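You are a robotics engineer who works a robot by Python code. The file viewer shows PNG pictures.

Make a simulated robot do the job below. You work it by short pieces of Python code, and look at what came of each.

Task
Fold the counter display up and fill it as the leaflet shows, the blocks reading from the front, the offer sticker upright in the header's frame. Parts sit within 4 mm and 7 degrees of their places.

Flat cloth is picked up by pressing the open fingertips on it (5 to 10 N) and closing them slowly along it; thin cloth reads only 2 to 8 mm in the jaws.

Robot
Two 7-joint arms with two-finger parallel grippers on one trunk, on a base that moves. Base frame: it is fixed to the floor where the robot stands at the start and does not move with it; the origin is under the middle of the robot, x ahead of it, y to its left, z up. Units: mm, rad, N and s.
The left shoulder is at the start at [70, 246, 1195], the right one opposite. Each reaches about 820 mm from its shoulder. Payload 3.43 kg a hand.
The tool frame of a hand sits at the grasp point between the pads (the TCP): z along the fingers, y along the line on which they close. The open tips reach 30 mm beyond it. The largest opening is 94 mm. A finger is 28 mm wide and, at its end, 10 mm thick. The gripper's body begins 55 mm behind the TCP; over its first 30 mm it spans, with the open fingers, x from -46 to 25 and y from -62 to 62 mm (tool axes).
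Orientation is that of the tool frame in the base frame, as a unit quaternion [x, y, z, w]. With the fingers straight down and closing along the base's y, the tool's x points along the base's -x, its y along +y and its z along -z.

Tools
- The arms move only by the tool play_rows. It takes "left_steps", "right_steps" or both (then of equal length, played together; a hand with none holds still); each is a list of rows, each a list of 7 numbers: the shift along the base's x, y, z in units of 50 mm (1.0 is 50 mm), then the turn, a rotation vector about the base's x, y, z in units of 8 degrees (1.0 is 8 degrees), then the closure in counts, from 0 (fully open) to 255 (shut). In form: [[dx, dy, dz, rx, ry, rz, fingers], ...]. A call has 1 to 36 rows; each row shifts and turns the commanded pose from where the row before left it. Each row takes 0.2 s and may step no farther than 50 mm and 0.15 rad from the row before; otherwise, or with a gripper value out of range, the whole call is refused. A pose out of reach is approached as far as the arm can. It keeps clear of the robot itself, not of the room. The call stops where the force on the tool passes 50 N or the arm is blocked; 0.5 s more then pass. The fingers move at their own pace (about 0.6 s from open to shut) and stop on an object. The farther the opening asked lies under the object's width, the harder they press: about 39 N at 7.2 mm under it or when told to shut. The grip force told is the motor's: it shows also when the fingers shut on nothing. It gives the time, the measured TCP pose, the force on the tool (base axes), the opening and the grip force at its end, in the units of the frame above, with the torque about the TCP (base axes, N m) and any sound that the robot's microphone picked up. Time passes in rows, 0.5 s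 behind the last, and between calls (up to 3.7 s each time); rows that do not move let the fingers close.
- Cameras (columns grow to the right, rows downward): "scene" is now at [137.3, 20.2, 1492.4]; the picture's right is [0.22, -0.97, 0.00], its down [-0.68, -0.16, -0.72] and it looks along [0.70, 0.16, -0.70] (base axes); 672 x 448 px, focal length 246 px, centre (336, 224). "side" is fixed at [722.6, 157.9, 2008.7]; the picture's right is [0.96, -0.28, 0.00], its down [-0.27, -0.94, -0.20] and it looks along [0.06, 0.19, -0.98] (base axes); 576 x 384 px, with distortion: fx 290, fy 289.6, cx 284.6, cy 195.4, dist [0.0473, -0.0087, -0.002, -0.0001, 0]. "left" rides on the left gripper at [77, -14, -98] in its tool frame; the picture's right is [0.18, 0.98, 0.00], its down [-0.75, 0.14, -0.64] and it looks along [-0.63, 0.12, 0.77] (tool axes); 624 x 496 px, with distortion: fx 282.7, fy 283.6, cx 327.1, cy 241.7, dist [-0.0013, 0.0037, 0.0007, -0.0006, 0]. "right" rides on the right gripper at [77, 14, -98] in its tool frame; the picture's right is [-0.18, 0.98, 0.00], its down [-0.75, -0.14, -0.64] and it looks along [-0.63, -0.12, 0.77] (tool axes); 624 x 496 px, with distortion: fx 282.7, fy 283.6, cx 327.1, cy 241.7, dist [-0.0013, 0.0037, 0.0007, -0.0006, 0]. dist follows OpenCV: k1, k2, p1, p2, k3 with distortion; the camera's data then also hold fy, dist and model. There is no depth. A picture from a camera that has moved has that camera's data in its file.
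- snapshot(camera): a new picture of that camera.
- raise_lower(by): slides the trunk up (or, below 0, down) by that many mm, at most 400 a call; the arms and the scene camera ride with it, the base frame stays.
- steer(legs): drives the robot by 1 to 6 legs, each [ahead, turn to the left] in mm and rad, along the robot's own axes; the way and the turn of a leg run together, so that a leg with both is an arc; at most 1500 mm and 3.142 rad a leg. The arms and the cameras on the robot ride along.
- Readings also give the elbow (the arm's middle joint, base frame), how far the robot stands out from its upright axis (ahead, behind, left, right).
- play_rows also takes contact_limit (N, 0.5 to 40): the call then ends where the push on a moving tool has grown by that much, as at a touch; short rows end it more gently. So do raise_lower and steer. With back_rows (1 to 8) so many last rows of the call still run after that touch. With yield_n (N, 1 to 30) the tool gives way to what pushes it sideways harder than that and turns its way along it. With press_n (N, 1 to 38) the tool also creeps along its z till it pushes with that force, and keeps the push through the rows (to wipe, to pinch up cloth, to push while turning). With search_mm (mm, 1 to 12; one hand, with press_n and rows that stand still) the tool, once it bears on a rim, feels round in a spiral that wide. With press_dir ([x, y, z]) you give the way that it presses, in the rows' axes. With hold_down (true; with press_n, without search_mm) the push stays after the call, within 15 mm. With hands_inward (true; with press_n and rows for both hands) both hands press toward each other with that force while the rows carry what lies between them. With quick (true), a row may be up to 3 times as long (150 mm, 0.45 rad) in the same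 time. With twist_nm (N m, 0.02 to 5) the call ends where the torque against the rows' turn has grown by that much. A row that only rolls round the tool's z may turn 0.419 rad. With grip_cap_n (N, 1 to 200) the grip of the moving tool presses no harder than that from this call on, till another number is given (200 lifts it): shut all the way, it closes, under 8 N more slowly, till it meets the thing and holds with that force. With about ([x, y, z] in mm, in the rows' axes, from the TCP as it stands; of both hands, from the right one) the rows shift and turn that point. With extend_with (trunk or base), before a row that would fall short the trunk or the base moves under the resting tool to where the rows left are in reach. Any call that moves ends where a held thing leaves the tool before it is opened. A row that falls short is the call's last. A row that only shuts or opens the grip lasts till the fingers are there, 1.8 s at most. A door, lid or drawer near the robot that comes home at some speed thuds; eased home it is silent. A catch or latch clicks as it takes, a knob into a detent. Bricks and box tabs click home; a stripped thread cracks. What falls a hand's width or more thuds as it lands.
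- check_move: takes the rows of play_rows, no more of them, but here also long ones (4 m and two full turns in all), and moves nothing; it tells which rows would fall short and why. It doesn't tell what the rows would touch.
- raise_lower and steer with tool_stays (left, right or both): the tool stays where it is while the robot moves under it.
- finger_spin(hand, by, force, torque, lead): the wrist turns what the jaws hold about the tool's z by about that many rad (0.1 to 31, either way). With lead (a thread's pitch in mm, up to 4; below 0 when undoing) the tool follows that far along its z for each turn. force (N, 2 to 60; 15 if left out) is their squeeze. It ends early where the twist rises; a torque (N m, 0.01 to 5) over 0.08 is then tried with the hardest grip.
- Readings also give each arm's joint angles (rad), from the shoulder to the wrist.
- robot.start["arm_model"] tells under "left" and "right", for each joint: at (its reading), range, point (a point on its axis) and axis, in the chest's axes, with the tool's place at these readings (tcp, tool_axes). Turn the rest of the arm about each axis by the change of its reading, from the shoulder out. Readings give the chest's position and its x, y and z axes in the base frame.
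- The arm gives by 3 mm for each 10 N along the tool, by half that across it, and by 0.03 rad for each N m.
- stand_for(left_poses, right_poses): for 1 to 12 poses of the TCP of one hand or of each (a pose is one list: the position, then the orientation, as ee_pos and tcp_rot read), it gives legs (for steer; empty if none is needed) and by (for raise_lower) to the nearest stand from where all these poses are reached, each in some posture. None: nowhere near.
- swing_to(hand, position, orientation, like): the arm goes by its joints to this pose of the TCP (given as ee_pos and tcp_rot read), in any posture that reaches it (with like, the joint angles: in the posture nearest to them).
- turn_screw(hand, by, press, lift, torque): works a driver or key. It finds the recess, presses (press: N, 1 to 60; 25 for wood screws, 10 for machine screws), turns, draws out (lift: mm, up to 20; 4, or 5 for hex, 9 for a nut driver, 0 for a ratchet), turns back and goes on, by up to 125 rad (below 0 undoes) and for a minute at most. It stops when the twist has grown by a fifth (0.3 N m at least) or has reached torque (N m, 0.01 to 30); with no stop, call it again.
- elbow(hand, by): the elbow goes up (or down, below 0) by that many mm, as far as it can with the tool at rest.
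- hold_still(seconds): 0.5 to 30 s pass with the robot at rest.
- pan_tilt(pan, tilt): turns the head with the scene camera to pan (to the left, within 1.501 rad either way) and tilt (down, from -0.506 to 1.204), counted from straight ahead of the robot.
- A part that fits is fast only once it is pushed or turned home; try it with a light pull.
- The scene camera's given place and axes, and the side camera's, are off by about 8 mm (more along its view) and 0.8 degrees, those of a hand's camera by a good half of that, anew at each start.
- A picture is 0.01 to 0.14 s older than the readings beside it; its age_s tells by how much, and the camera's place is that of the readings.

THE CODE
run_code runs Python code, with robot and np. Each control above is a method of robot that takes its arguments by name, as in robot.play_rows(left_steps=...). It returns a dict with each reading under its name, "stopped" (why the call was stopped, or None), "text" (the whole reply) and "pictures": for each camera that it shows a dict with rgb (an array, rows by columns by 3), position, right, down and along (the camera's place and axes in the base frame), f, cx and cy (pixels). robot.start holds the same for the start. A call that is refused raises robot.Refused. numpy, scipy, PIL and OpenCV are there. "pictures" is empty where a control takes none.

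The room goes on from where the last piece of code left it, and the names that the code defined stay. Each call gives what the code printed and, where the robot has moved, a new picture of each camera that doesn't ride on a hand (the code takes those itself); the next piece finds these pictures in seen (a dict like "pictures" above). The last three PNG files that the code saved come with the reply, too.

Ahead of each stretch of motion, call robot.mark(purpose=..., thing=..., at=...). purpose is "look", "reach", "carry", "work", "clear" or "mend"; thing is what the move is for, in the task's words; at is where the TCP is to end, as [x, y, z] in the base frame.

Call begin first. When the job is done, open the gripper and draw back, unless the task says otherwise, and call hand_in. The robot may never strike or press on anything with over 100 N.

Request:
begin()

```text
The code runs in /workdir/runs/start0.
time_s: 0.0
left_ee_pos: [442.6, 385.6, 1198.0]
left_tcp_rot: [0.0, 1.0, -0.001, 0.0]
left_wrist_force: [0.0, 0.6, -0.3]
left_wrist_torque: [-0.01, 0.01, 0.0]
left_opening: 93.9
left_gripper_force: 0.1
left_joint angles: [2.461, 1.253, 1.094, 1.768, 0.979, 2.419, 2.723]
left_elbow: [153.7, 513.1, 1278.7]
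right_ee_pos: [357.9, -20.6, 1202.6]
right_tcp_rot: [0.0, 1.0, 0.0, 0.0]
right_wrist_force: [-0.3, -0.4, -0.4]
right_wrist_torque: [0.01, 0.02, 0.02]
right_opening: 93.9
right_gripper_force: 0.0
right_joint angles: [2.25, 0.457, 1.494, 1.888, 1.583, 1.951, -2.36]
right_elbow: [283.7, -346.0, 1364.6]
trunk travel left (down, up): [-775.0, 65.0]
robot x, y, heading: [1.3, -2.6, -0.003]
stands out: [497.0, 272.0, 583.0, 406.0]
chest position: [0.1, 0.3, 1195.3]
chest axes: [[1.0, 0.0, -0.0001], [0.0, 1.0, -0.0001], [0.0001, 0.0001, 1.0]]
head pan, tilt: [0.225, 0.771]
at 0 s; pictures: scene, side
```

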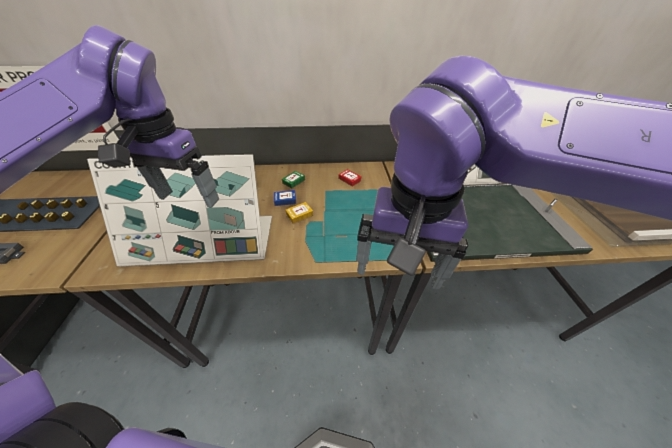

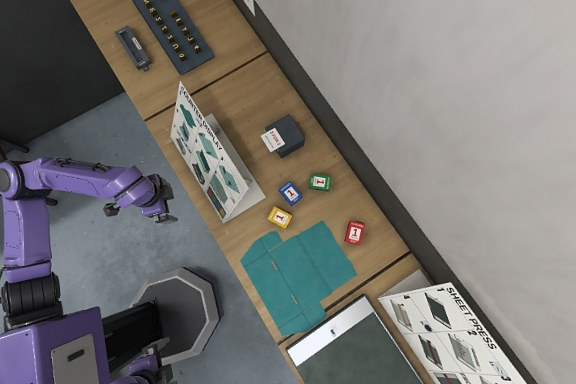

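```python
from PIL import Image
import cv2, json
def save(p,name,scale=1,crop=None):
    im=Image.fromarray(p['rgb'] if isinstance(p,dict) else p)
    if crop: im=im.crop(crop)
    if scale!=1: im=im.resize((int(im.width*scale),int(im.height*scale)),Image.LANCZOS)
    im.save(name)
print(robot.start.keys())
L=robot.snapshot(camera='left'); R=robot.snapshot(camera='right')
print(L.keys())
print({k:v for k,v in L['pictures']['left'].items() if k!='rgb'})
print({k:v for k,v in robot.start['pictures']['side'].items() if k!='rgb'})
print({k:v for k,v in robot.start['pictures']['scene'].items() if k!='rgb'})
print(robot.start['arm_model'])
save(L['pictures']['left'],'l.png',2); save(R['pictures']['right'],'r.png',2)
save(robot.start['pictures']['scene'],'s.png',6,(80,140,280,280))
```

```text
dict_keys(['stopped', 'text', 'time_s', 'left_ee_pos', 'left_tcp_rot', 'left_wrist_force', 'left_wrist_torque', 'left_opening', 'left_gripper_force', 'left_joint angles', 'left_elbow', 'right_ee_pos', 'right_tcp_rot', 'right_wrist_force', 'right_wrist_torque', 'right_opening', 'right_gripper_force', 'right_joint angles', 'right_elbow', 'trunk travel left (down, up)', 'robot x, y, heading', 'stands out', 'chest position', 'chest axes', 'head pan, tilt', 'pictures', 'arm_model'])
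dict_keys(['stopped', 'text', 'taken', 'pictures'])
{'position': array([ 364.1,  370. , 1298.7]), 'right': array([-1.834e-01,  9.831e-01, -4.000e-04]), 'down': array([0.7529, 0.1407, 0.6429]), 'along': array([ 0.632 ,  0.1176, -0.7659]), 'f': 282.7, 'cx': 327.1, 'cy': 241.7, 'fy': 283.6, 'dist': array([-0.0013,  0.0037,  0.0007, -0.0006,  0.    ]), 'model': 'radial', 'age_s': 0.014}
{'position': array([ 722.6,  157.9, 2008.7]), 'right': array([ 0.9602, -0.2793,  0.    ]), 'down': array([-0.2739, -0.9414, -0.1969]), 'along': array([ 0.055 ,  0.189 , -0.9804]), 'f': 290.0, 'cx': 284.6, 'cy': 195.4, 'fy': 289.6, 'dist': array([ 0.0473, -0.0087, -0.002 , -0.0001,  0.    ]), 'model': 'radial', 'age_s': 0.073}
{'position': array([ 137.3,   20.2, 1492.4]), 'right': array([ 2.236e-01, -9.747e-01,  1.000e-04]), 'down': array([-0.6801, -0.1561, -0.7163]), 'along': array([ 0.6982,  0.1601, -0.6978]), 'f': 245.7, 'cx': 336.0, 'cy': 224.0, 'age_s': 0.017}
{'left': {'at': [2.46126, 1.2535, 1.09397, 1.76889, 0.97965, 2.41885, 2.72219], 'range': [[-1.15192, 2.96706], [-0.40143, 2.56563], [-2.56563, 2.56563], [0.03491, 2.51327], [-2.86234, 2.86234], [-2.86234, 2.86234], [-3.00197, 3.00197]], 'point': [[69.9, 176.9, 0.1], [69.9, 246.1, 0.1], [86.9, 328.6, 21.2], [153.0, 513.0, 81.3], [252.9, 489.9, 123.9], [442.1, 385.5, 195.0], [442.1, 385.5, 140.0]], 'axis': [[0.0, -1.0, -0.0001], [-0.7774, -0.0001, 0.629], [-0.1963, -0.95, -0.2427], [0.4164, 0.1434, -0.8978], [-0.8318, 0.4588, -0.3125], [-0.353, 0.7908, 0.5001], [-0.0004, -0.0001, 1.0]], 'slides': [False, False, False, False, False, False, False], 'tcp': [442.2, 385.5, 5.0], 'tool_axes': [[-1.0, -0.0002, -0.0004], [-0.0002, 1.0, 0.0001], [0.0004, 0.0001, -1.0]]}, 'right': {'at': [2.25025, 0.45658, 1.49435, 1.88897, 1.58354, 1.95215, -2.36003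], 'range': [[-1.15192, 2.96706], [-0.40143, 2.56563], [-2.56563, 2.56563], [0.03491, 2.51327], [-2.86234, 2.86234], [-2.86234, 2.86234], [-3.00197, 3.00197]], 'point': [[69.9, -177.2, 0.1], [69.9, -246.5, 0.0], [130.5, -284.8, 49.0], [283.6, -347.6, 169.8], [323.1, -246.0, 190.9], [357.7, -21.3, 197.6], [357.6, -21.2, 142.6]], 'axis': [[0.0, -1.0, -0.0001], [0.6285, 0.0001, -0.7778], [0.6982, -0.441, 0.564], [-0.6004, 0.0684, 0.7967], [0.1519, 0.988, 0.0296], [-0.6104, 0.6151, -0.4991], [-0.0009, 0.0009, -1.0]], 'slides': [False, False, False, False, False, False, False], 'tcp': [357.5, -21.1, 7.6], 'tool_axes': [[-1.0, 0.0, 0.0009], [0.0, 1.0, 0.0009], [-0.0009, 0.0009, -1.0]]}}
at 0 s; pictures: l.png, r.png, s.png
```

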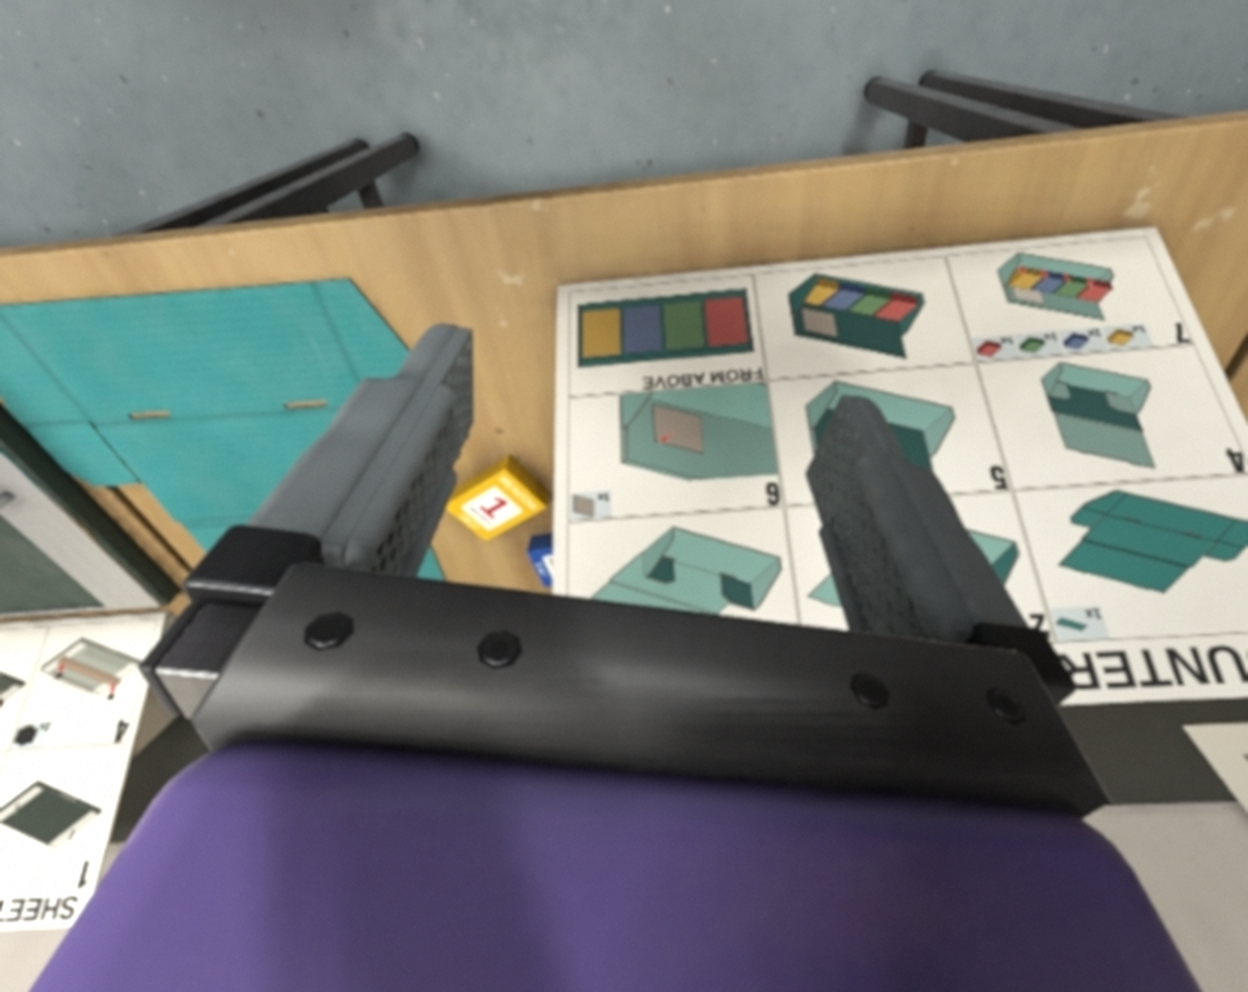

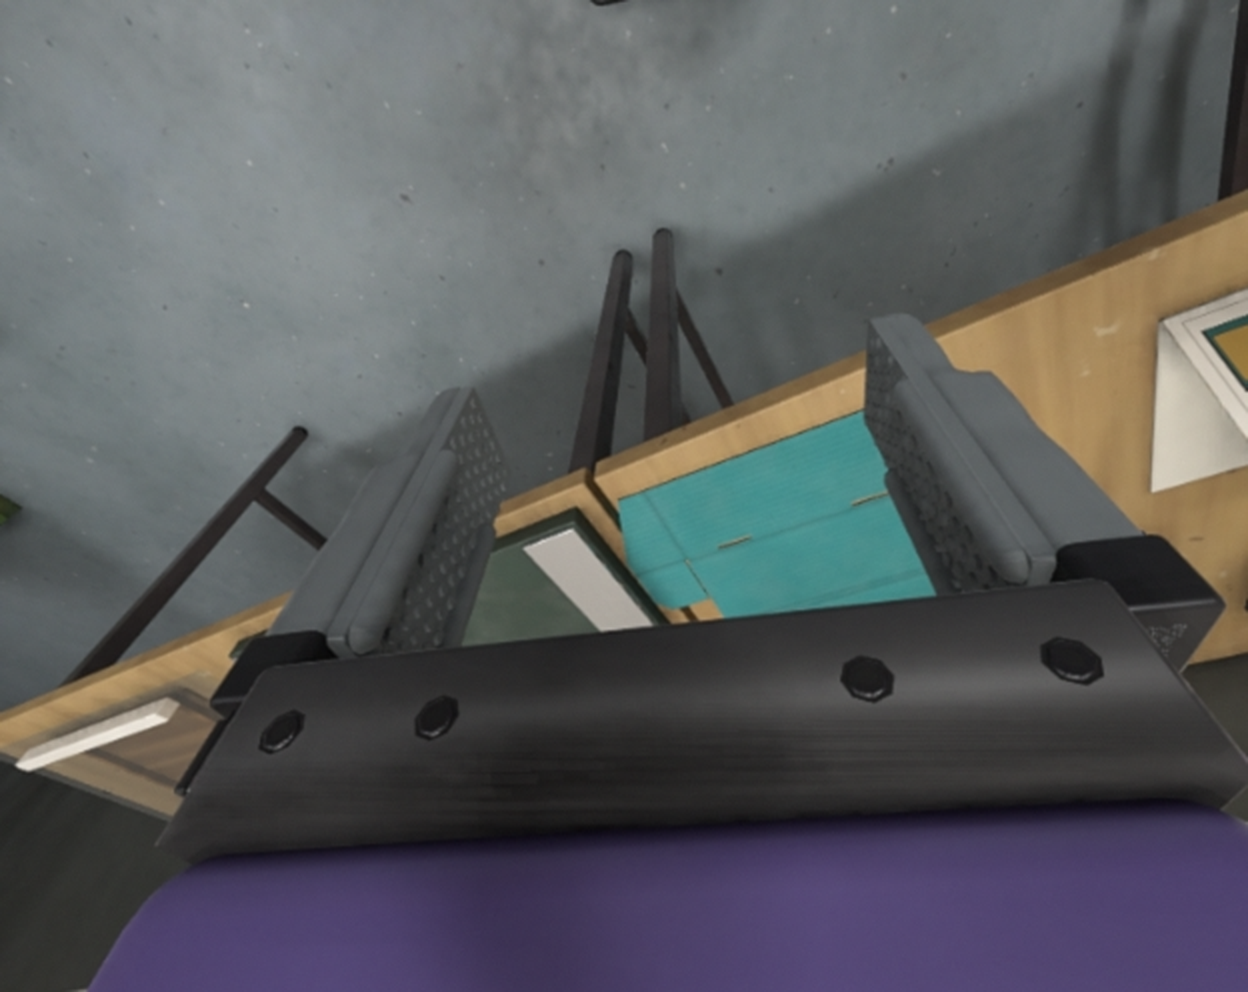

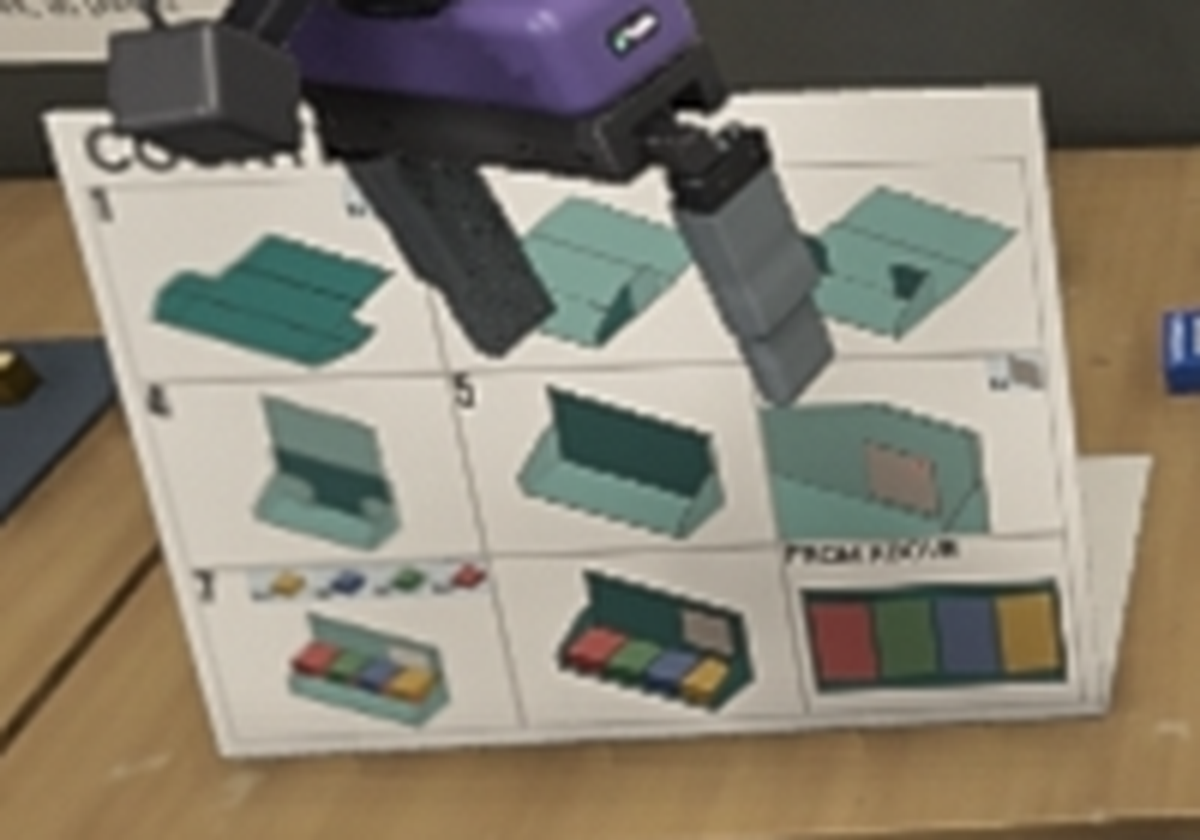

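```python
l=L['pictures']['left']
im=Image.fromarray(l['rgb']).crop((265,100,624,360)).rotate(180)
im.resize((im.width*4,im.height*4),Image.LANCZOS).save('l.png')
S0=robot.start['pictures']['side']; C0=robot.start['pictures']['scene']
save(S0,'side.png',6,(220,160,400,350))
save(S0,'side2.png',7,(160,70,320,230))
```

```text
at 0 s; pictures: l.png, side.png, side2.png
```

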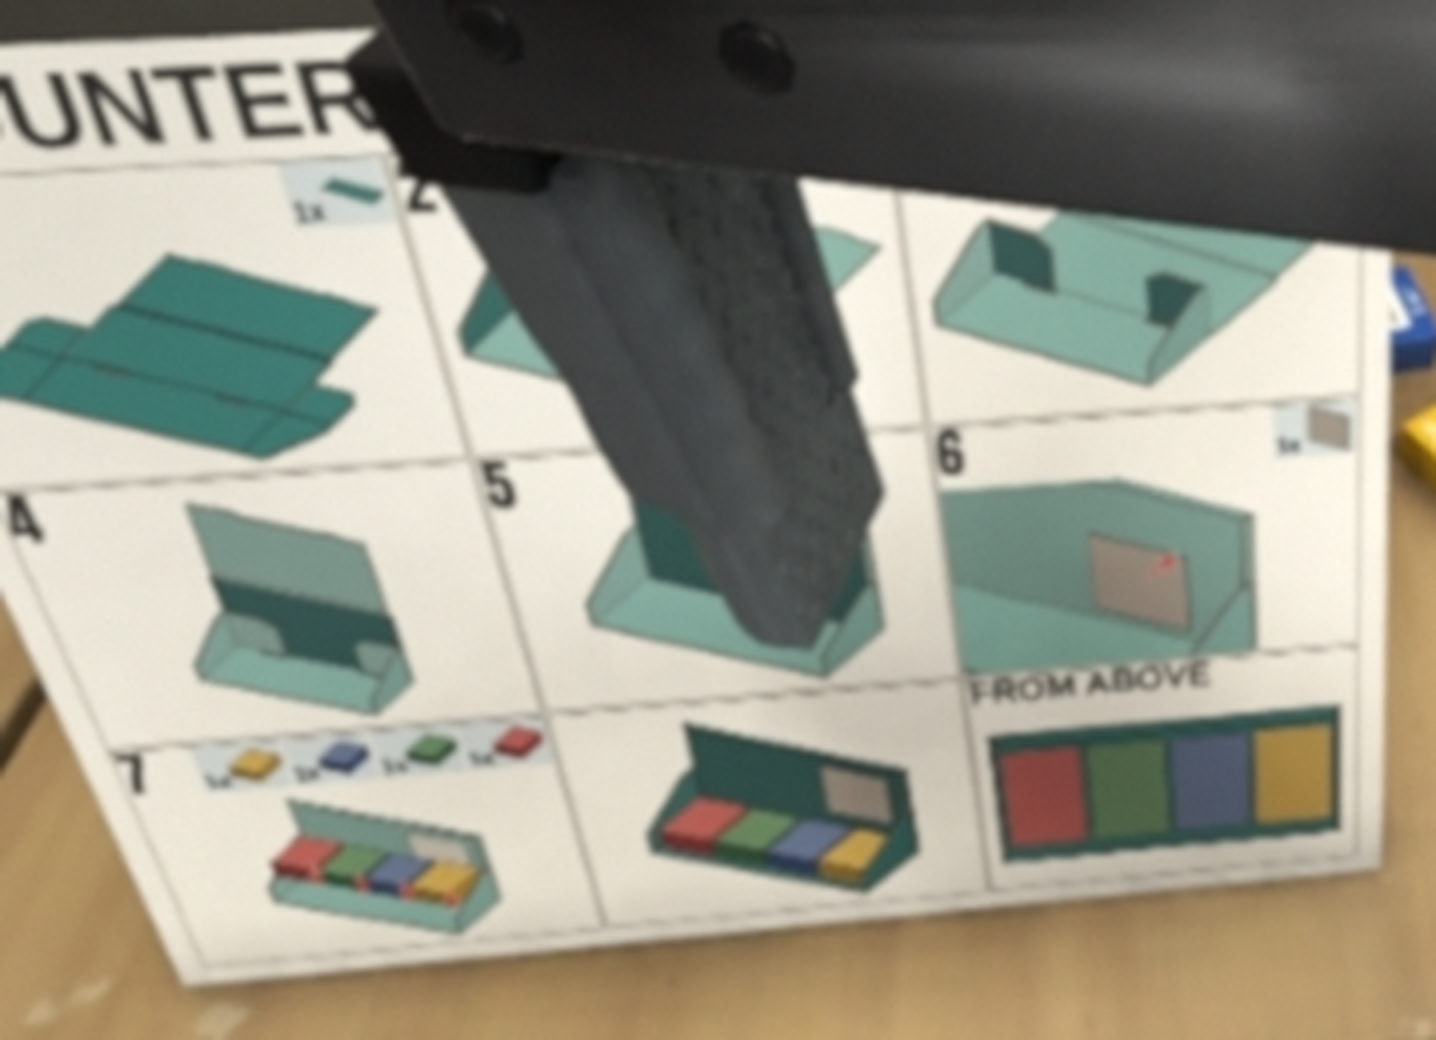

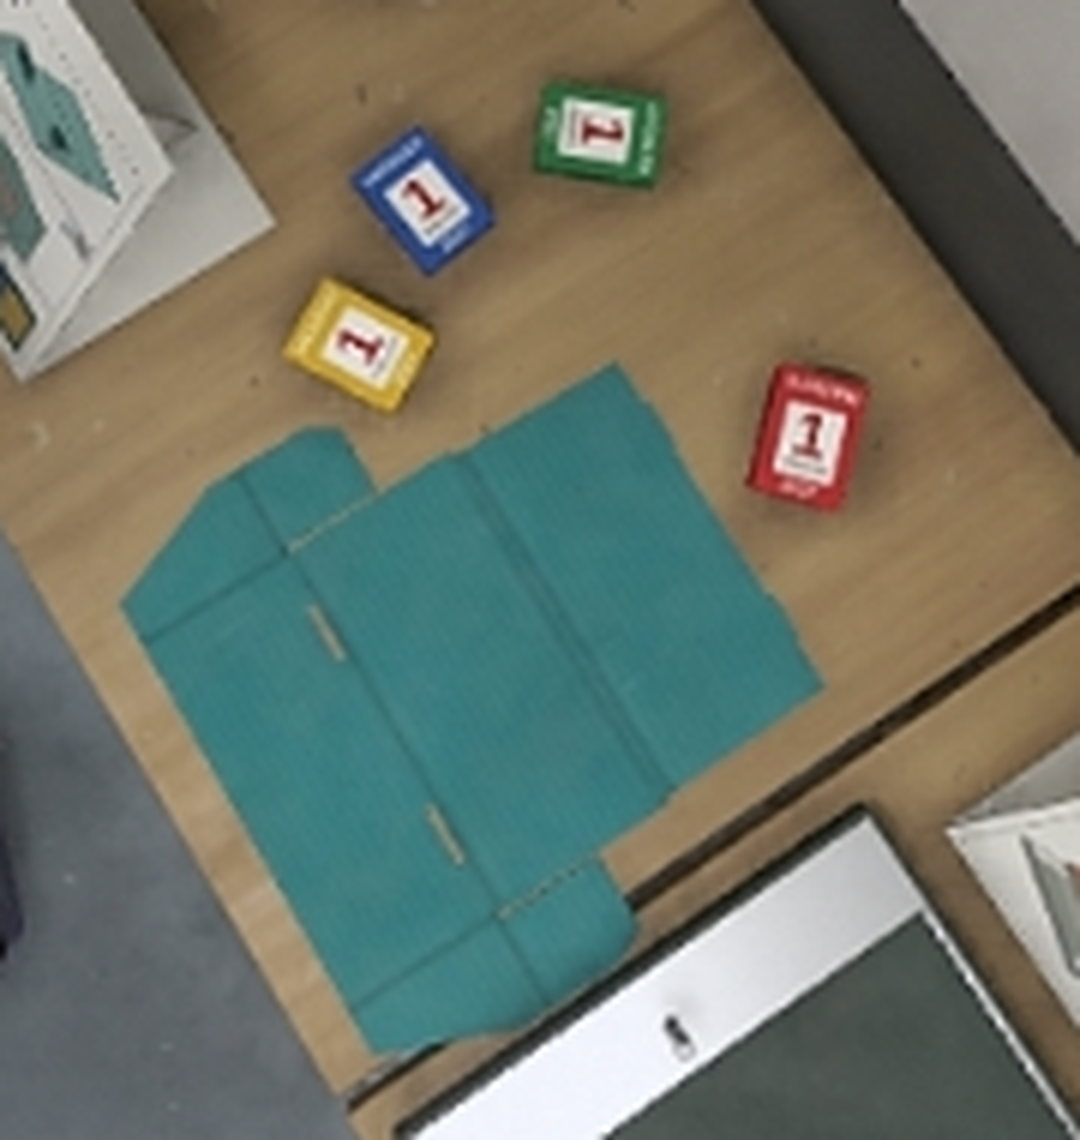

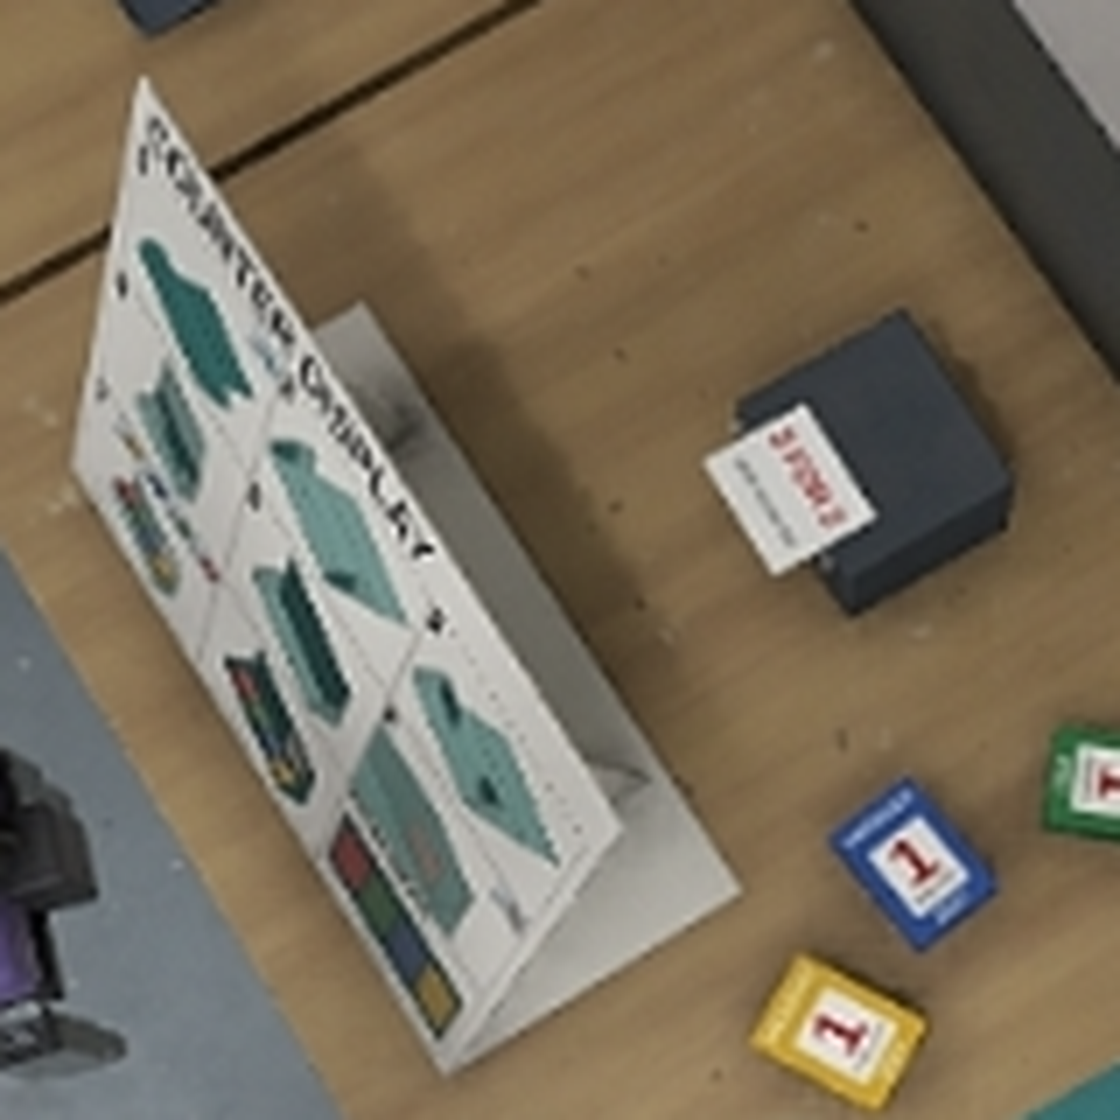

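```python
from scipy.spatial.transform import Rotation as Rot
from scipy.optimize import least_squares
np.set_printoptions(precision=1,suppress=True,linewidth=160)
def camR(p): 
    M=np.array([p['right'],p['down'],p['along']],float); u,s,vt=np.linalg.svd(M); return u@vt
def proj(p,X):
    X=np.atleast_2d(np.array(X,float)); c=(X-p['position'])@camR(p).T
    x=c[:,0]/c[:,2]; y=c[:,1]/c[:,2]
    if 'dist' in p:
        k1,k2,p1,p2,k3=p['dist']; r2=x*x+y*y; g=1+k1*r2+k2*r2*r2+k3*r2**3
        x,y=x*g+2*p1*x*y+p2*(r2+2*x*x), y*g+p1*(r2+2*y*y)+2*p2*x*y
    return np.c_[p['f']*x+p['cx'],p.get('fy',p['f'])*y+p['cy']]
def ray(p,uv):
    K=np.array([[p['f'],0,p['cx']],[0,p.get('fy',p['f']),p['cy']],[0,0,1]])
    q=cv2.undistortPoints(np.array(uv,float).reshape(-1,1,2),K,np.array(p.get('dist',np.zeros(5)),float)).reshape(-1,2)
    d=np.c_[q,np.ones(len(q))]@camR(p); return d/np.linalg.norm(d,axis=1)[:,None]
def onz(p,uv,z):
    d=ray(p,uv); return p['position']+d*((z-p['position'][2])/d[:,2])[:,None]
def tri(obs):
    A=np.zeros((3,3));b=np.zeros(3)
    for p,uv in obs:
        d=ray(p,uv)[0]; M=np.eye(3)-np.outer(d,d); A+=M; b+=M@p['position']
    X=np.linalg.solve(A,b); return X,[ (proj(p,X)[0]-uv).round(1) for p,uv in obs]
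r0=R['pictures']['right']; l0=l
sd=lambda x,y:(220+x/6,160+y/6)
h=lambda x,y:(x/2,y/2)
print(tri([(S0,sd(120,605)),(l0,h(350,279))]))
print(tri([(S0,sd(327,632)),(l0,h(306,405)),(r0,h(870,499))]))
print(tri([(S0,sd(447,835)),(l0,h(150,415)),(r0,h(734,542))]))
print(tri([(S0,sd(373,1053)),(r0,h(619,498))]))
print(tri([(S0,sd(500,915)),(l0,h(92,424)),(r0,h(687,561))]))
save(C0,'s.png',6,(255,155,420,285))
```

```text
(array([553.9, 179.3, 886.5]), [array([-0.,  0.]), array([0., 0.])])
(array([672.6, 128.7, 891.8]), [array([-0.6, -0.3]), array([0.4, 1.7]), array([-1.4, -0.6])])
(array([710.1,  -6.3, 889. ]), [array([-0.6, -0.6]), array([0.6, 1.9]), array([-1.8, -0.5])])
(array([ 634.5, -110.7,  885.9]), [array([-0.3, -1.1]), array([-1.7,  0.5])])
(array([728.3, -58.2, 890. ]), [array([-0.6, -0.8]), array([0.3, 1.7]), array([-1.7, -0.6])])
at 0 s; pictures: s.png
```

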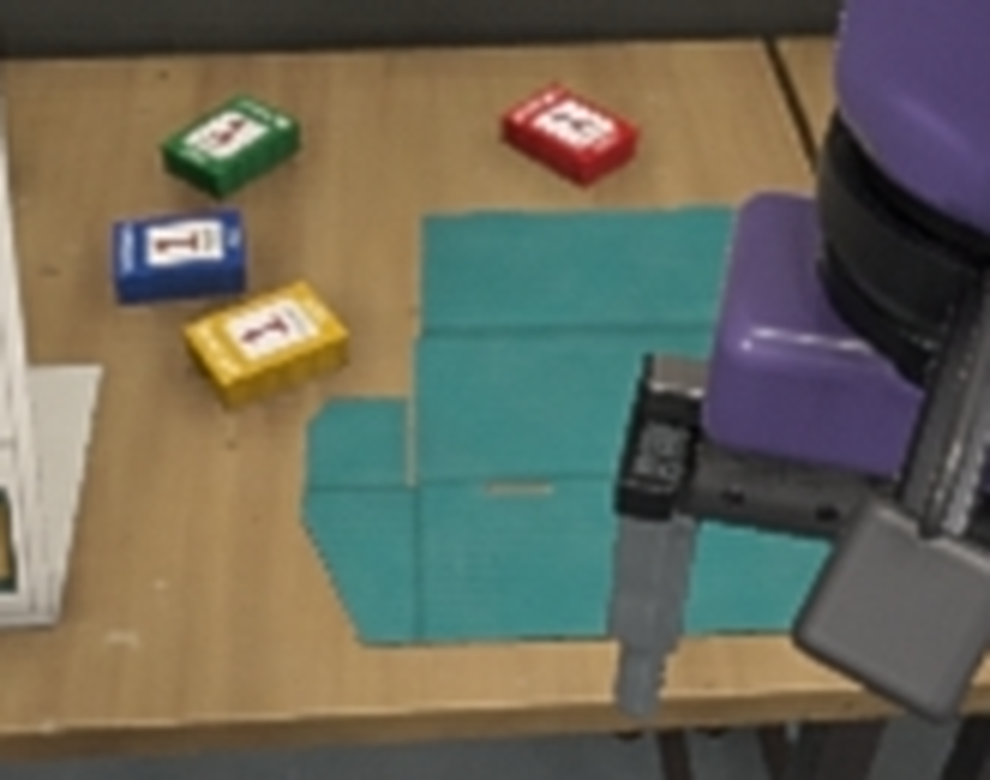

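```python
def ortho(p,z,org,ang,urange,vrange,res=2,grid=50,name=None):
    # u: ahead (picture up), v: left (picture left)
    eu=np.array([np.cos(ang),np.sin(ang),0]); ev=np.array([-np.sin(ang),np.cos(ang),0])
    us=urange[1]-(np.arange(int((urange[1]-urange[0])*res))+.5)/res
    vs=vrange[1]-(np.arange(int((vrange[1]-vrange[0])*res))+.5)/res
    V,U=np.meshgrid(vs,us)
    X=np.array([org[0],org[1],z])+U[...,None]*eu+V[...,None]*ev
    q=proj(p,X.reshape(-1,3)).reshape(*U.shape,2).astype(np.float32)-0.5
    im=cv2.remap(p['rgb'],q[...,0],q[...,1],cv2.INTER_CUBIC)
    im=np.ascontiguousarray(im)
    if grid:
        for u in np.arange(np.ceil(urange[0]/grid)*grid,urange[1],grid):
            for v in np.arange(np.ceil(vrange[0]/grid)*grid,vrange[1],grid):
                x=int((vrange[1]-v)*res); y=int((urange[1]-u)*res)
                cv2.drawMarker(im,(x,y),(255,0,255),cv2.MARKER_CROSS,7,1)
            cv2.putText(im,str(int(u)),(2,int((urange[1]-u)*res)),0,0.45,(255,255,0),1)
        for v in np.arange(np.ceil(vrange[0]/grid)*grid,vrange[1],grid):
            cv2.putText(im,str(int(v)),(int((vrange[1]-v)*res)-10,12),0,0.45,(255,255,0),1)
    if name: Image.fromarray(im).save(name)
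    return im
ang=np.radians(15.5)
ortho(S0,888,(0,0),ang,(500,1050),(-350,550),1.6,name='a.png')
ortho(S0,888,(0,0),ang,(550,900),(-340,100),3,name='b.png')
a=ortho(l0,888,(0,0),ang,(550,900),(-340,100),1.6);b=ortho(r0,888,(0,0),ang,(550,900),(-340,100),1.6);c=ortho(C0,888,(0,0),ang,(550,900),(-340,100),1.6)
Image.fromarray(np.vstack([np.hstack([a,b]),np.hstack([c,c*0])])).save('c.png')
```

```text
at 0 s; pictures: a.png, b.png, c.png
```

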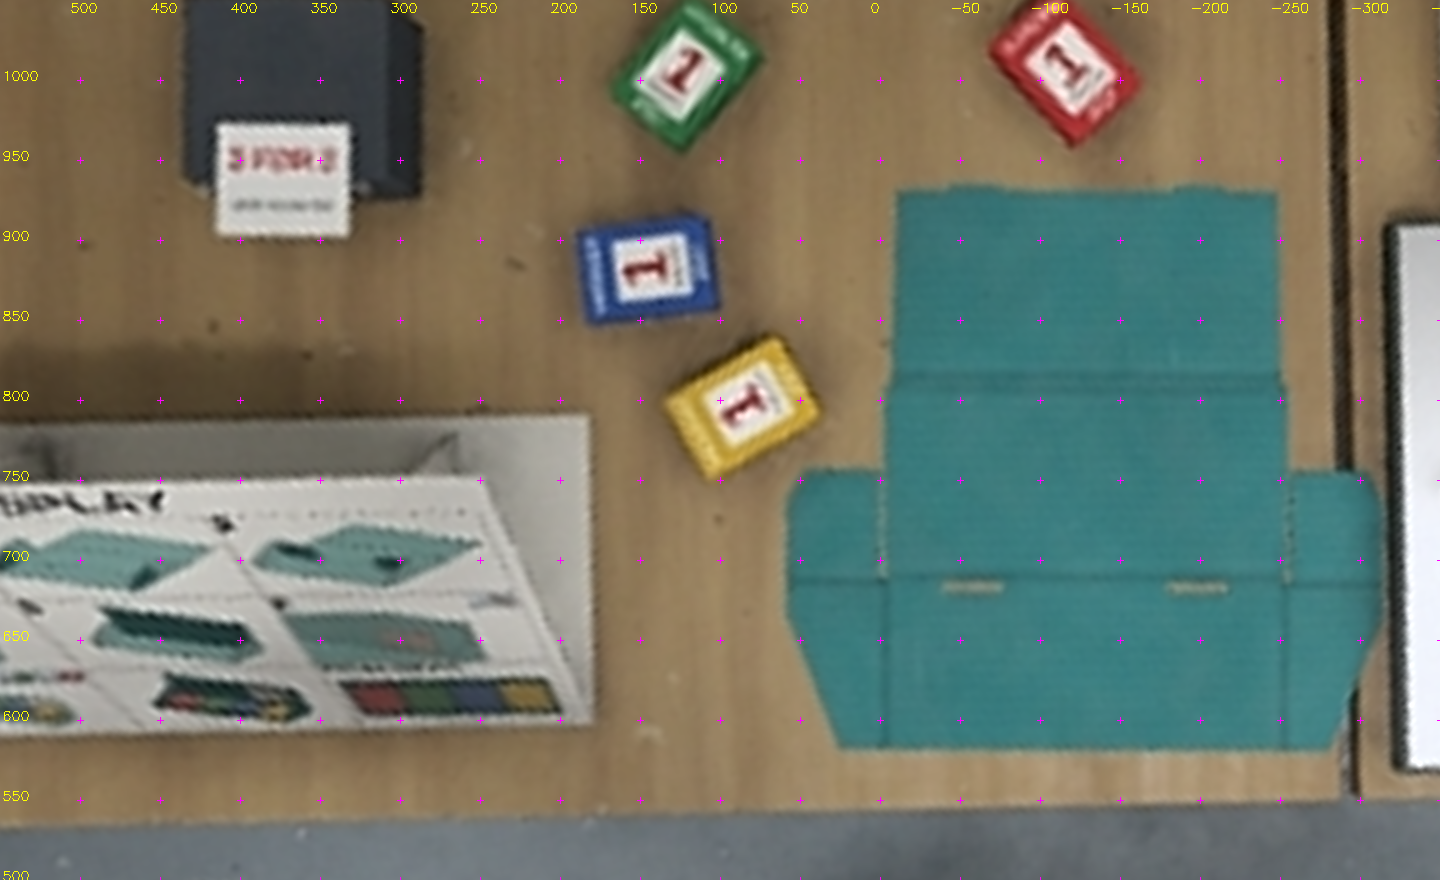

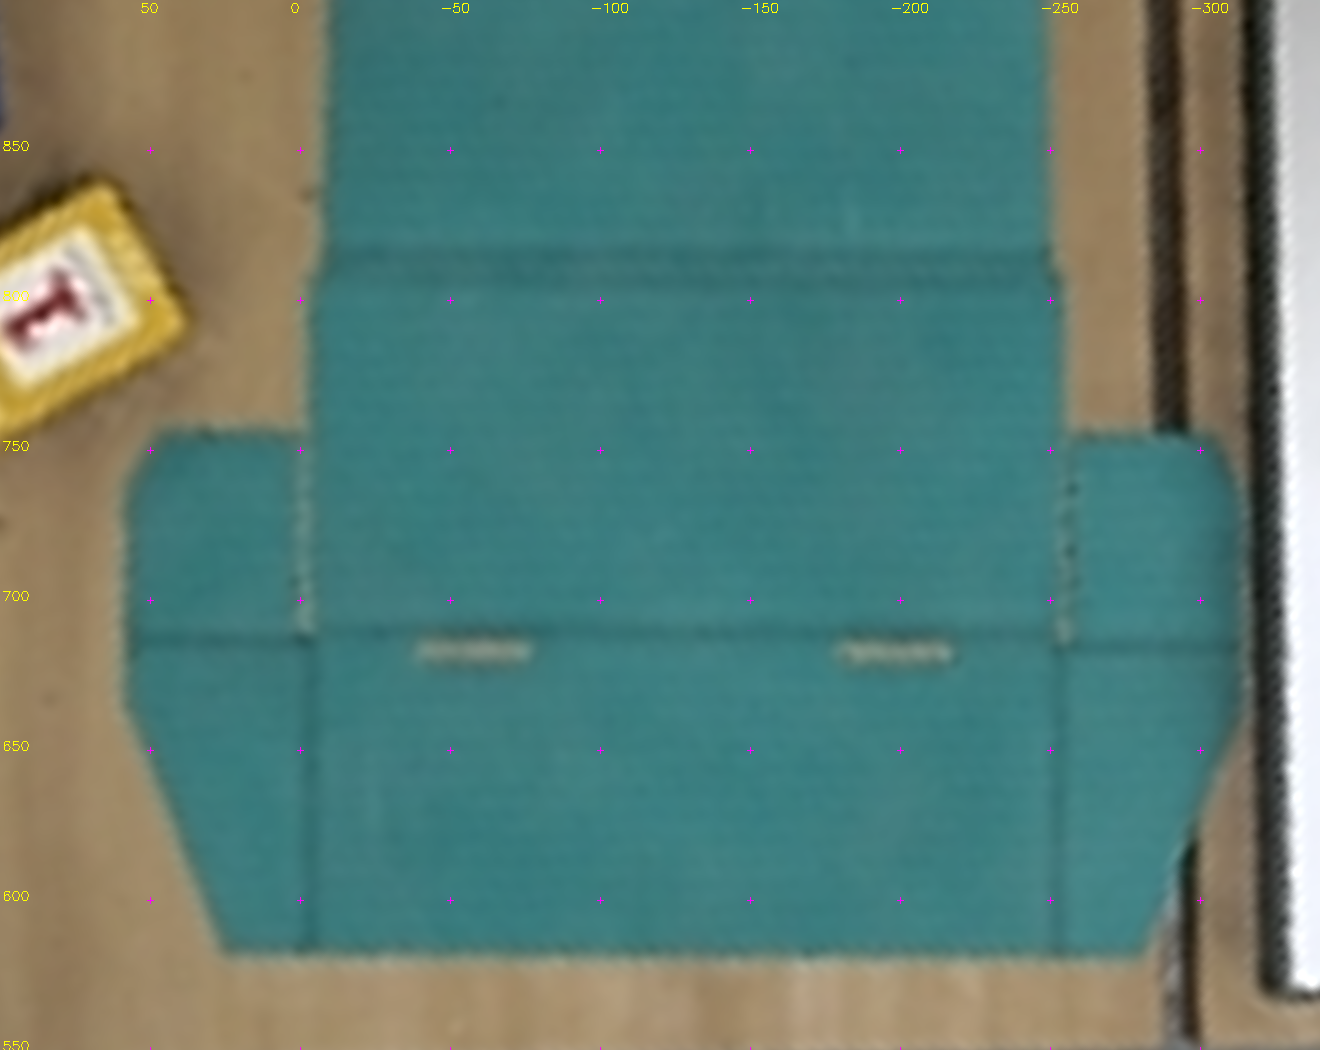

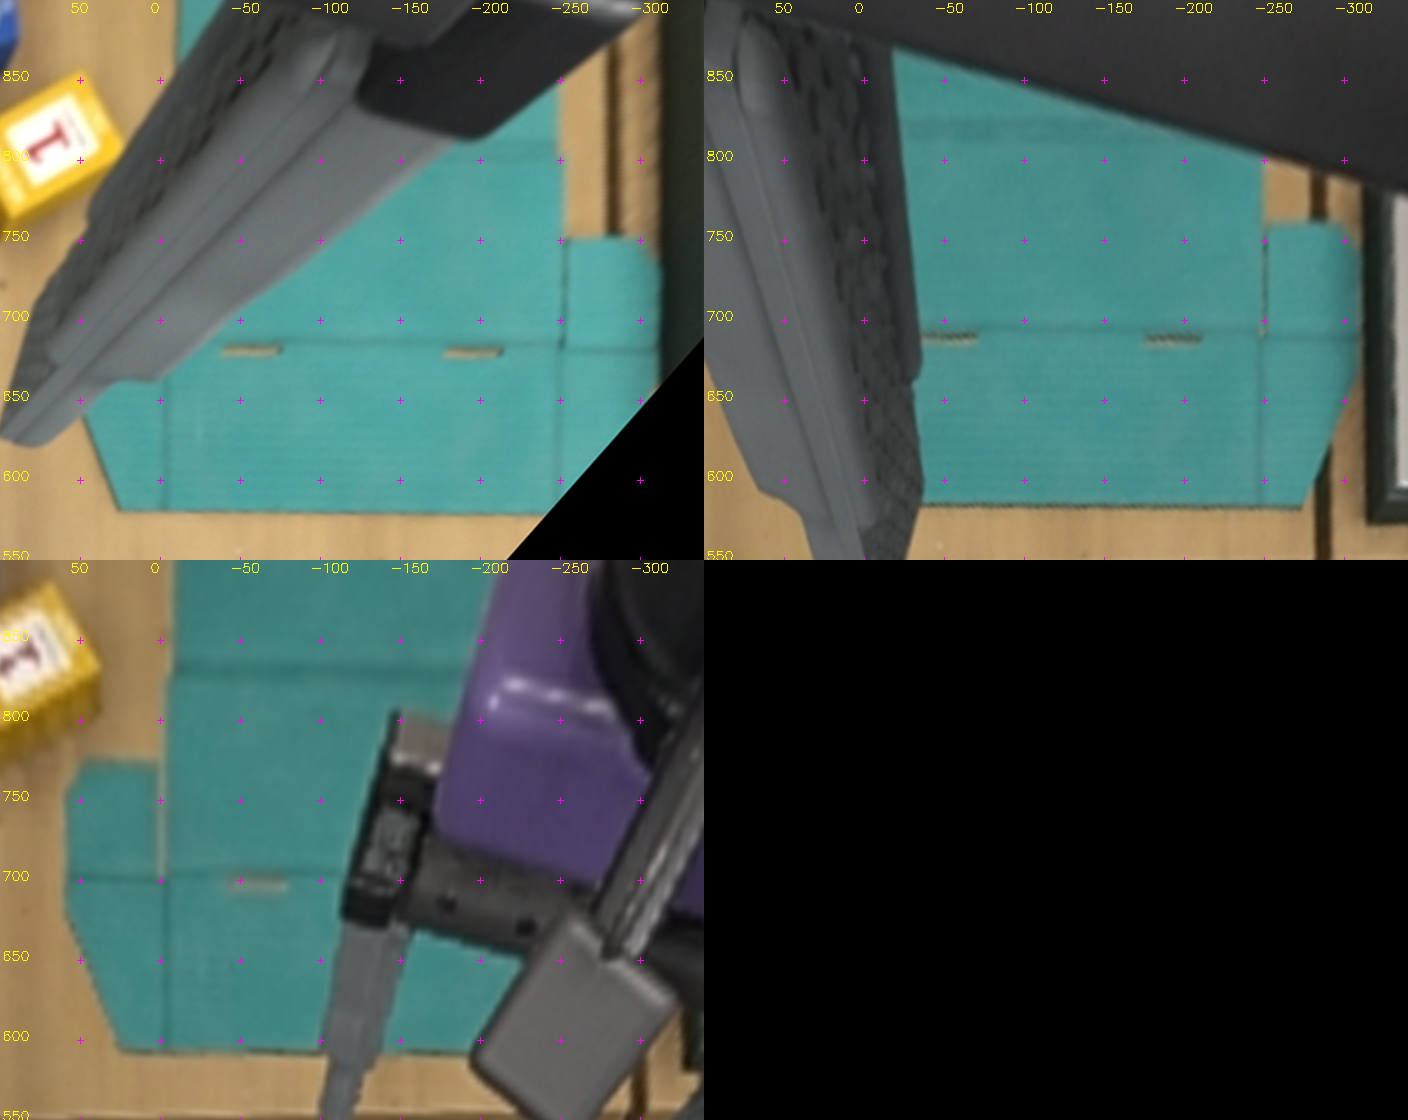

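```python
ANG=np.radians(15.5)
RT=Rot.from_euler('z',ANG).as_matrix()
toT=lambda X:np.array(X,float)@RT
toB=lambda X:np.array(X,float)@RT.T
s2=lambda x,y:(160+x/7,70+y/7)
c2=lambda x,y:(80+x/6,140+y/6)
c3=lambda x,y:(255+x/6,155+y/6)
for n,o in dict(tl=[(S0,s2(142,77)),(C0,c2(45,115))],tr=[(S0,s2(622,830)),(C0,c2(1038,88))],bl=[(S0,s2(72,465)),(C0,c2(222,755)),(l0,h(1157,229))],br=[(S0,s2(447,1075)),(C0,c2(1105,712)),(l0,h(558,285)),(r0,h(1160,320))],
   press_fl=[(S0,sd(397,1135)),(r0,h(577,509))],
   yel=[(S0,sd(283,352)),(C0,c3(218,378)),(l0,h(546,505))]).items():
    X,e=tri(o);print(n,toT(X),e)
print('feet',toT(onz(r0,[h(622,255),h(663,235),h(300,432)],0)),toT(onz(l0,[h(410,143),h(360,146),h(872,90),h(928,80)],0)),toT(onz(C0,[(372,352),(390,350),(205,362),(187,364)],0)))
print('base',toT(onz(S0,[(183,268),(212,284),(219,319),(198,352)],250)),toT(onz(C0,[(321,428),(368,438)],250)))
save(S0,'a.png',3,(0,100,330,384)); save(C0,'b.png',2)
```

```text
tl [ 738.9  594.9 1167.5] [array([-1.2, -0.9]), array([2.2, 0.4])]
tr [ 747.8  177.1 1166.2] [array([-0.1, -0.2]), array([0.2, 0. ])]
bl [591.3 591.2 905.1] [array([0. , 0.5]), array([3. , 0.6]), array([8.2, 0.7])]
br [598.2 177.8 899.9] [array([-0.7,  0.1]), array([-0.1,  1.9]), array([0.5, 2.8]), array([-0.4,  2.6])]
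press_fl [ 572.1 -318.9  891.1] [array([-0.3, -1.5]), array([-2.4,  0.6])]
yel [762.3 115.3 923.6] [array([ 1. , -4.4]), array([-2.3, -1. ]), array([-12.3,  -6.9])]
feet [[  616.4  -332.6     0. ]
 [  618.4  -231.6     0. ]
 [  643.4 -1365.2     0. ]] [[ 613.4 -243.8    0. ]
 [ 610.  -345.1    0. ]
 [ 603.6  660.3    0. ]
 [ 597.   762.5    0. ]] [[ 619.6 -243.5    0. ]
 [ 625.6 -347.6    0. ]
 [ 609.8  685.3    0. ]
 [ 604.1  780.7    0. ]]
base [[ 190.6  202.4  250. ]
 [ 290.4   34.1  250. ]
 [ 233.4 -153.2  250. ]
 [  54.7 -240.2  250. ]] [[ 271.8   35.3  250. ]
 [ 234.1 -144.3  250. ]]
at 0 s; pictures: a.png, b.png
```

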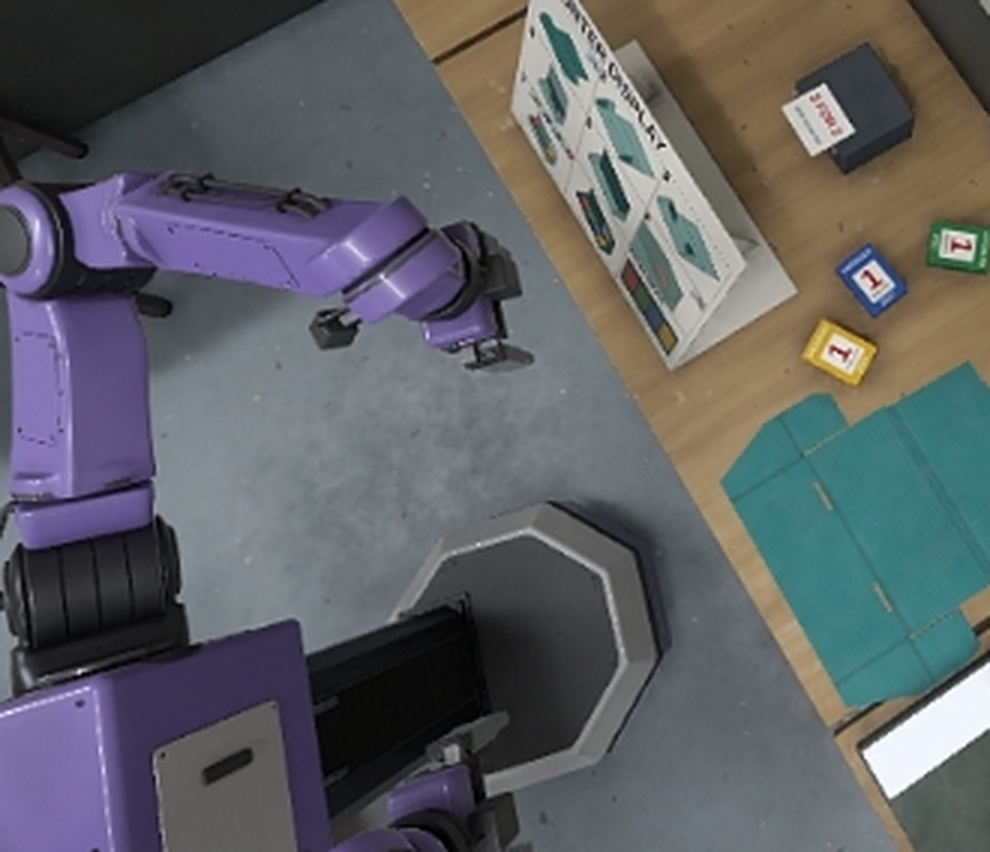

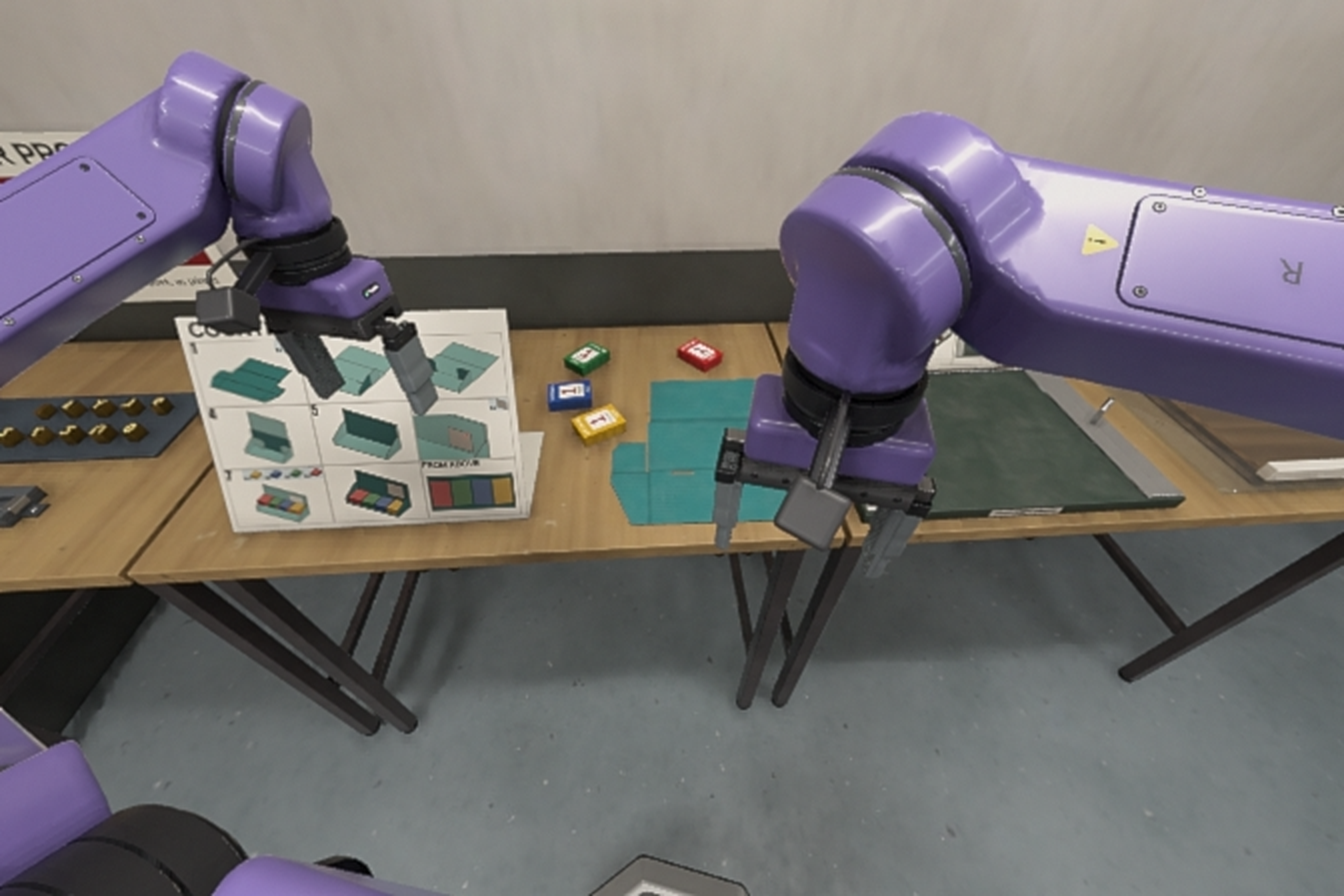

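```python
AM=robot.start['arm_model']
def fk(side,q,full=False):
    m=AM[side]; Rm=np.eye(3); t=np.zeros(3); pts=[]; axs=[]
    for i in range(7):
        a=np.array(m['axis'][i]); a=a/np.linalg.norm(a); p=np.array(m['point'][i])
        pts.append(Rm@p+t); axs.append(Rm@a)
        Ri=Rot.from_rotvec(a*(q[i]-m['at'][i])).as_matrix()
        t=t+Rm@(p-Ri@p); Rm=Rm@Ri
    P=Rm@np.array(m['tcp'])+t; O=Rm@np.array(m['tool_axes']).T
    return (P,O,np.array(pts),np.array(axs)) if full else (P,O)
st=robot.start
for s in('left','right'): print(fk(s,st[s+'_joint angles'])[0]+st['chest position'])
def tool_cam(p,pos,quat):
    Rm=Rot.from_quat(quat).as_matrix(); d=dict(p)
    d['position']=Rm.T@(p['position']-np.array(pos))
    for k in('right','down','along'): d[k]=Rm.T@p[k]
    return d
TCl=tool_cam(l0,st['left_ee_pos'],st['left_tcp_rot']); TCr=tool_cam(r0,st['right_ee_pos'],st['right_tcp_rot'])
print(TCl['position'],TCr['position'])
def plane_view(p,o,e1,e2,r1,r2,res=8,grid=10):
    a=r1[0]+(np.arange(int((r1[1]-r1[0])*res))+.5)/res; b=r2[1]-(np.arange(int((r2[1]-r2[0])*res))+.5)/res
    A,B=np.meshgrid(a,b); X=np.array(o,float)+A[...,None]*np.array(e1,float)+B[...,None]*np.array(e2,float)
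    q=proj(p,X.reshape(-1,3)).reshape(*A.shape,2).astype(np.float32)-.5
    im=np.ascontiguousarray(cv2.remap(p['rgb'],q[...,0],q[...,1],cv2.INTER_CUBIC))
    if grid:
        for u in np.arange(np.ceil(r1[0]/grid)*grid,r1[1],grid):
            cv2.putText(im,str(int(u)),(int((u-r1[0])*res)-8,12),0,.4,(255,255,0),1)
            for v in np.arange(np.ceil(r2[0]/grid)*grid,r2[1],grid):
                cv2.drawMarker(im,(int((u-r1[0])*res),int((r2[1]-v)*res)),(255,0,255),cv2.MARKER_CROSS,5,1)
        for v in np.arange(np.ceil(r2[0]/grid)*grid,r2[1],grid): cv2.putText(im,str(int(v)),(2,int((r2[1]-v)*res)+4),0,.4,(255,255,0),1)
    return im
ims=[plane_view(TCl,(0,47,0),(1,0,0),(0,0,1),(-35,35),(-60,45),5),plane_view(TCl,(0,-47,0),(1,0,0),(0,0,1),(-35,35),(-60,45),5),plane_view(TCr,(0,47,0),(1,0,0),(0,0,1),(-35,35),(-60,45),5),plane_view(TCr,(0,-47,0),(1,0,0),(0,0,1),(-35,35),(-60,45),5)]
Image.fromarray(np.hstack(ims)).save('a.png')
save(C0,'b.png',7,(345,190,480,300)); save(r0,'c.png',4,(400,140,624,320))
```

```text
[ 442.5  386.  1200.4]
[ 358.2  -20.8 1203. ]
[  78.5  -15.8 -100.7] [ 76.2  15.5 -96.8]
at 0 s; pictures: a.png, b.png, c.png
```

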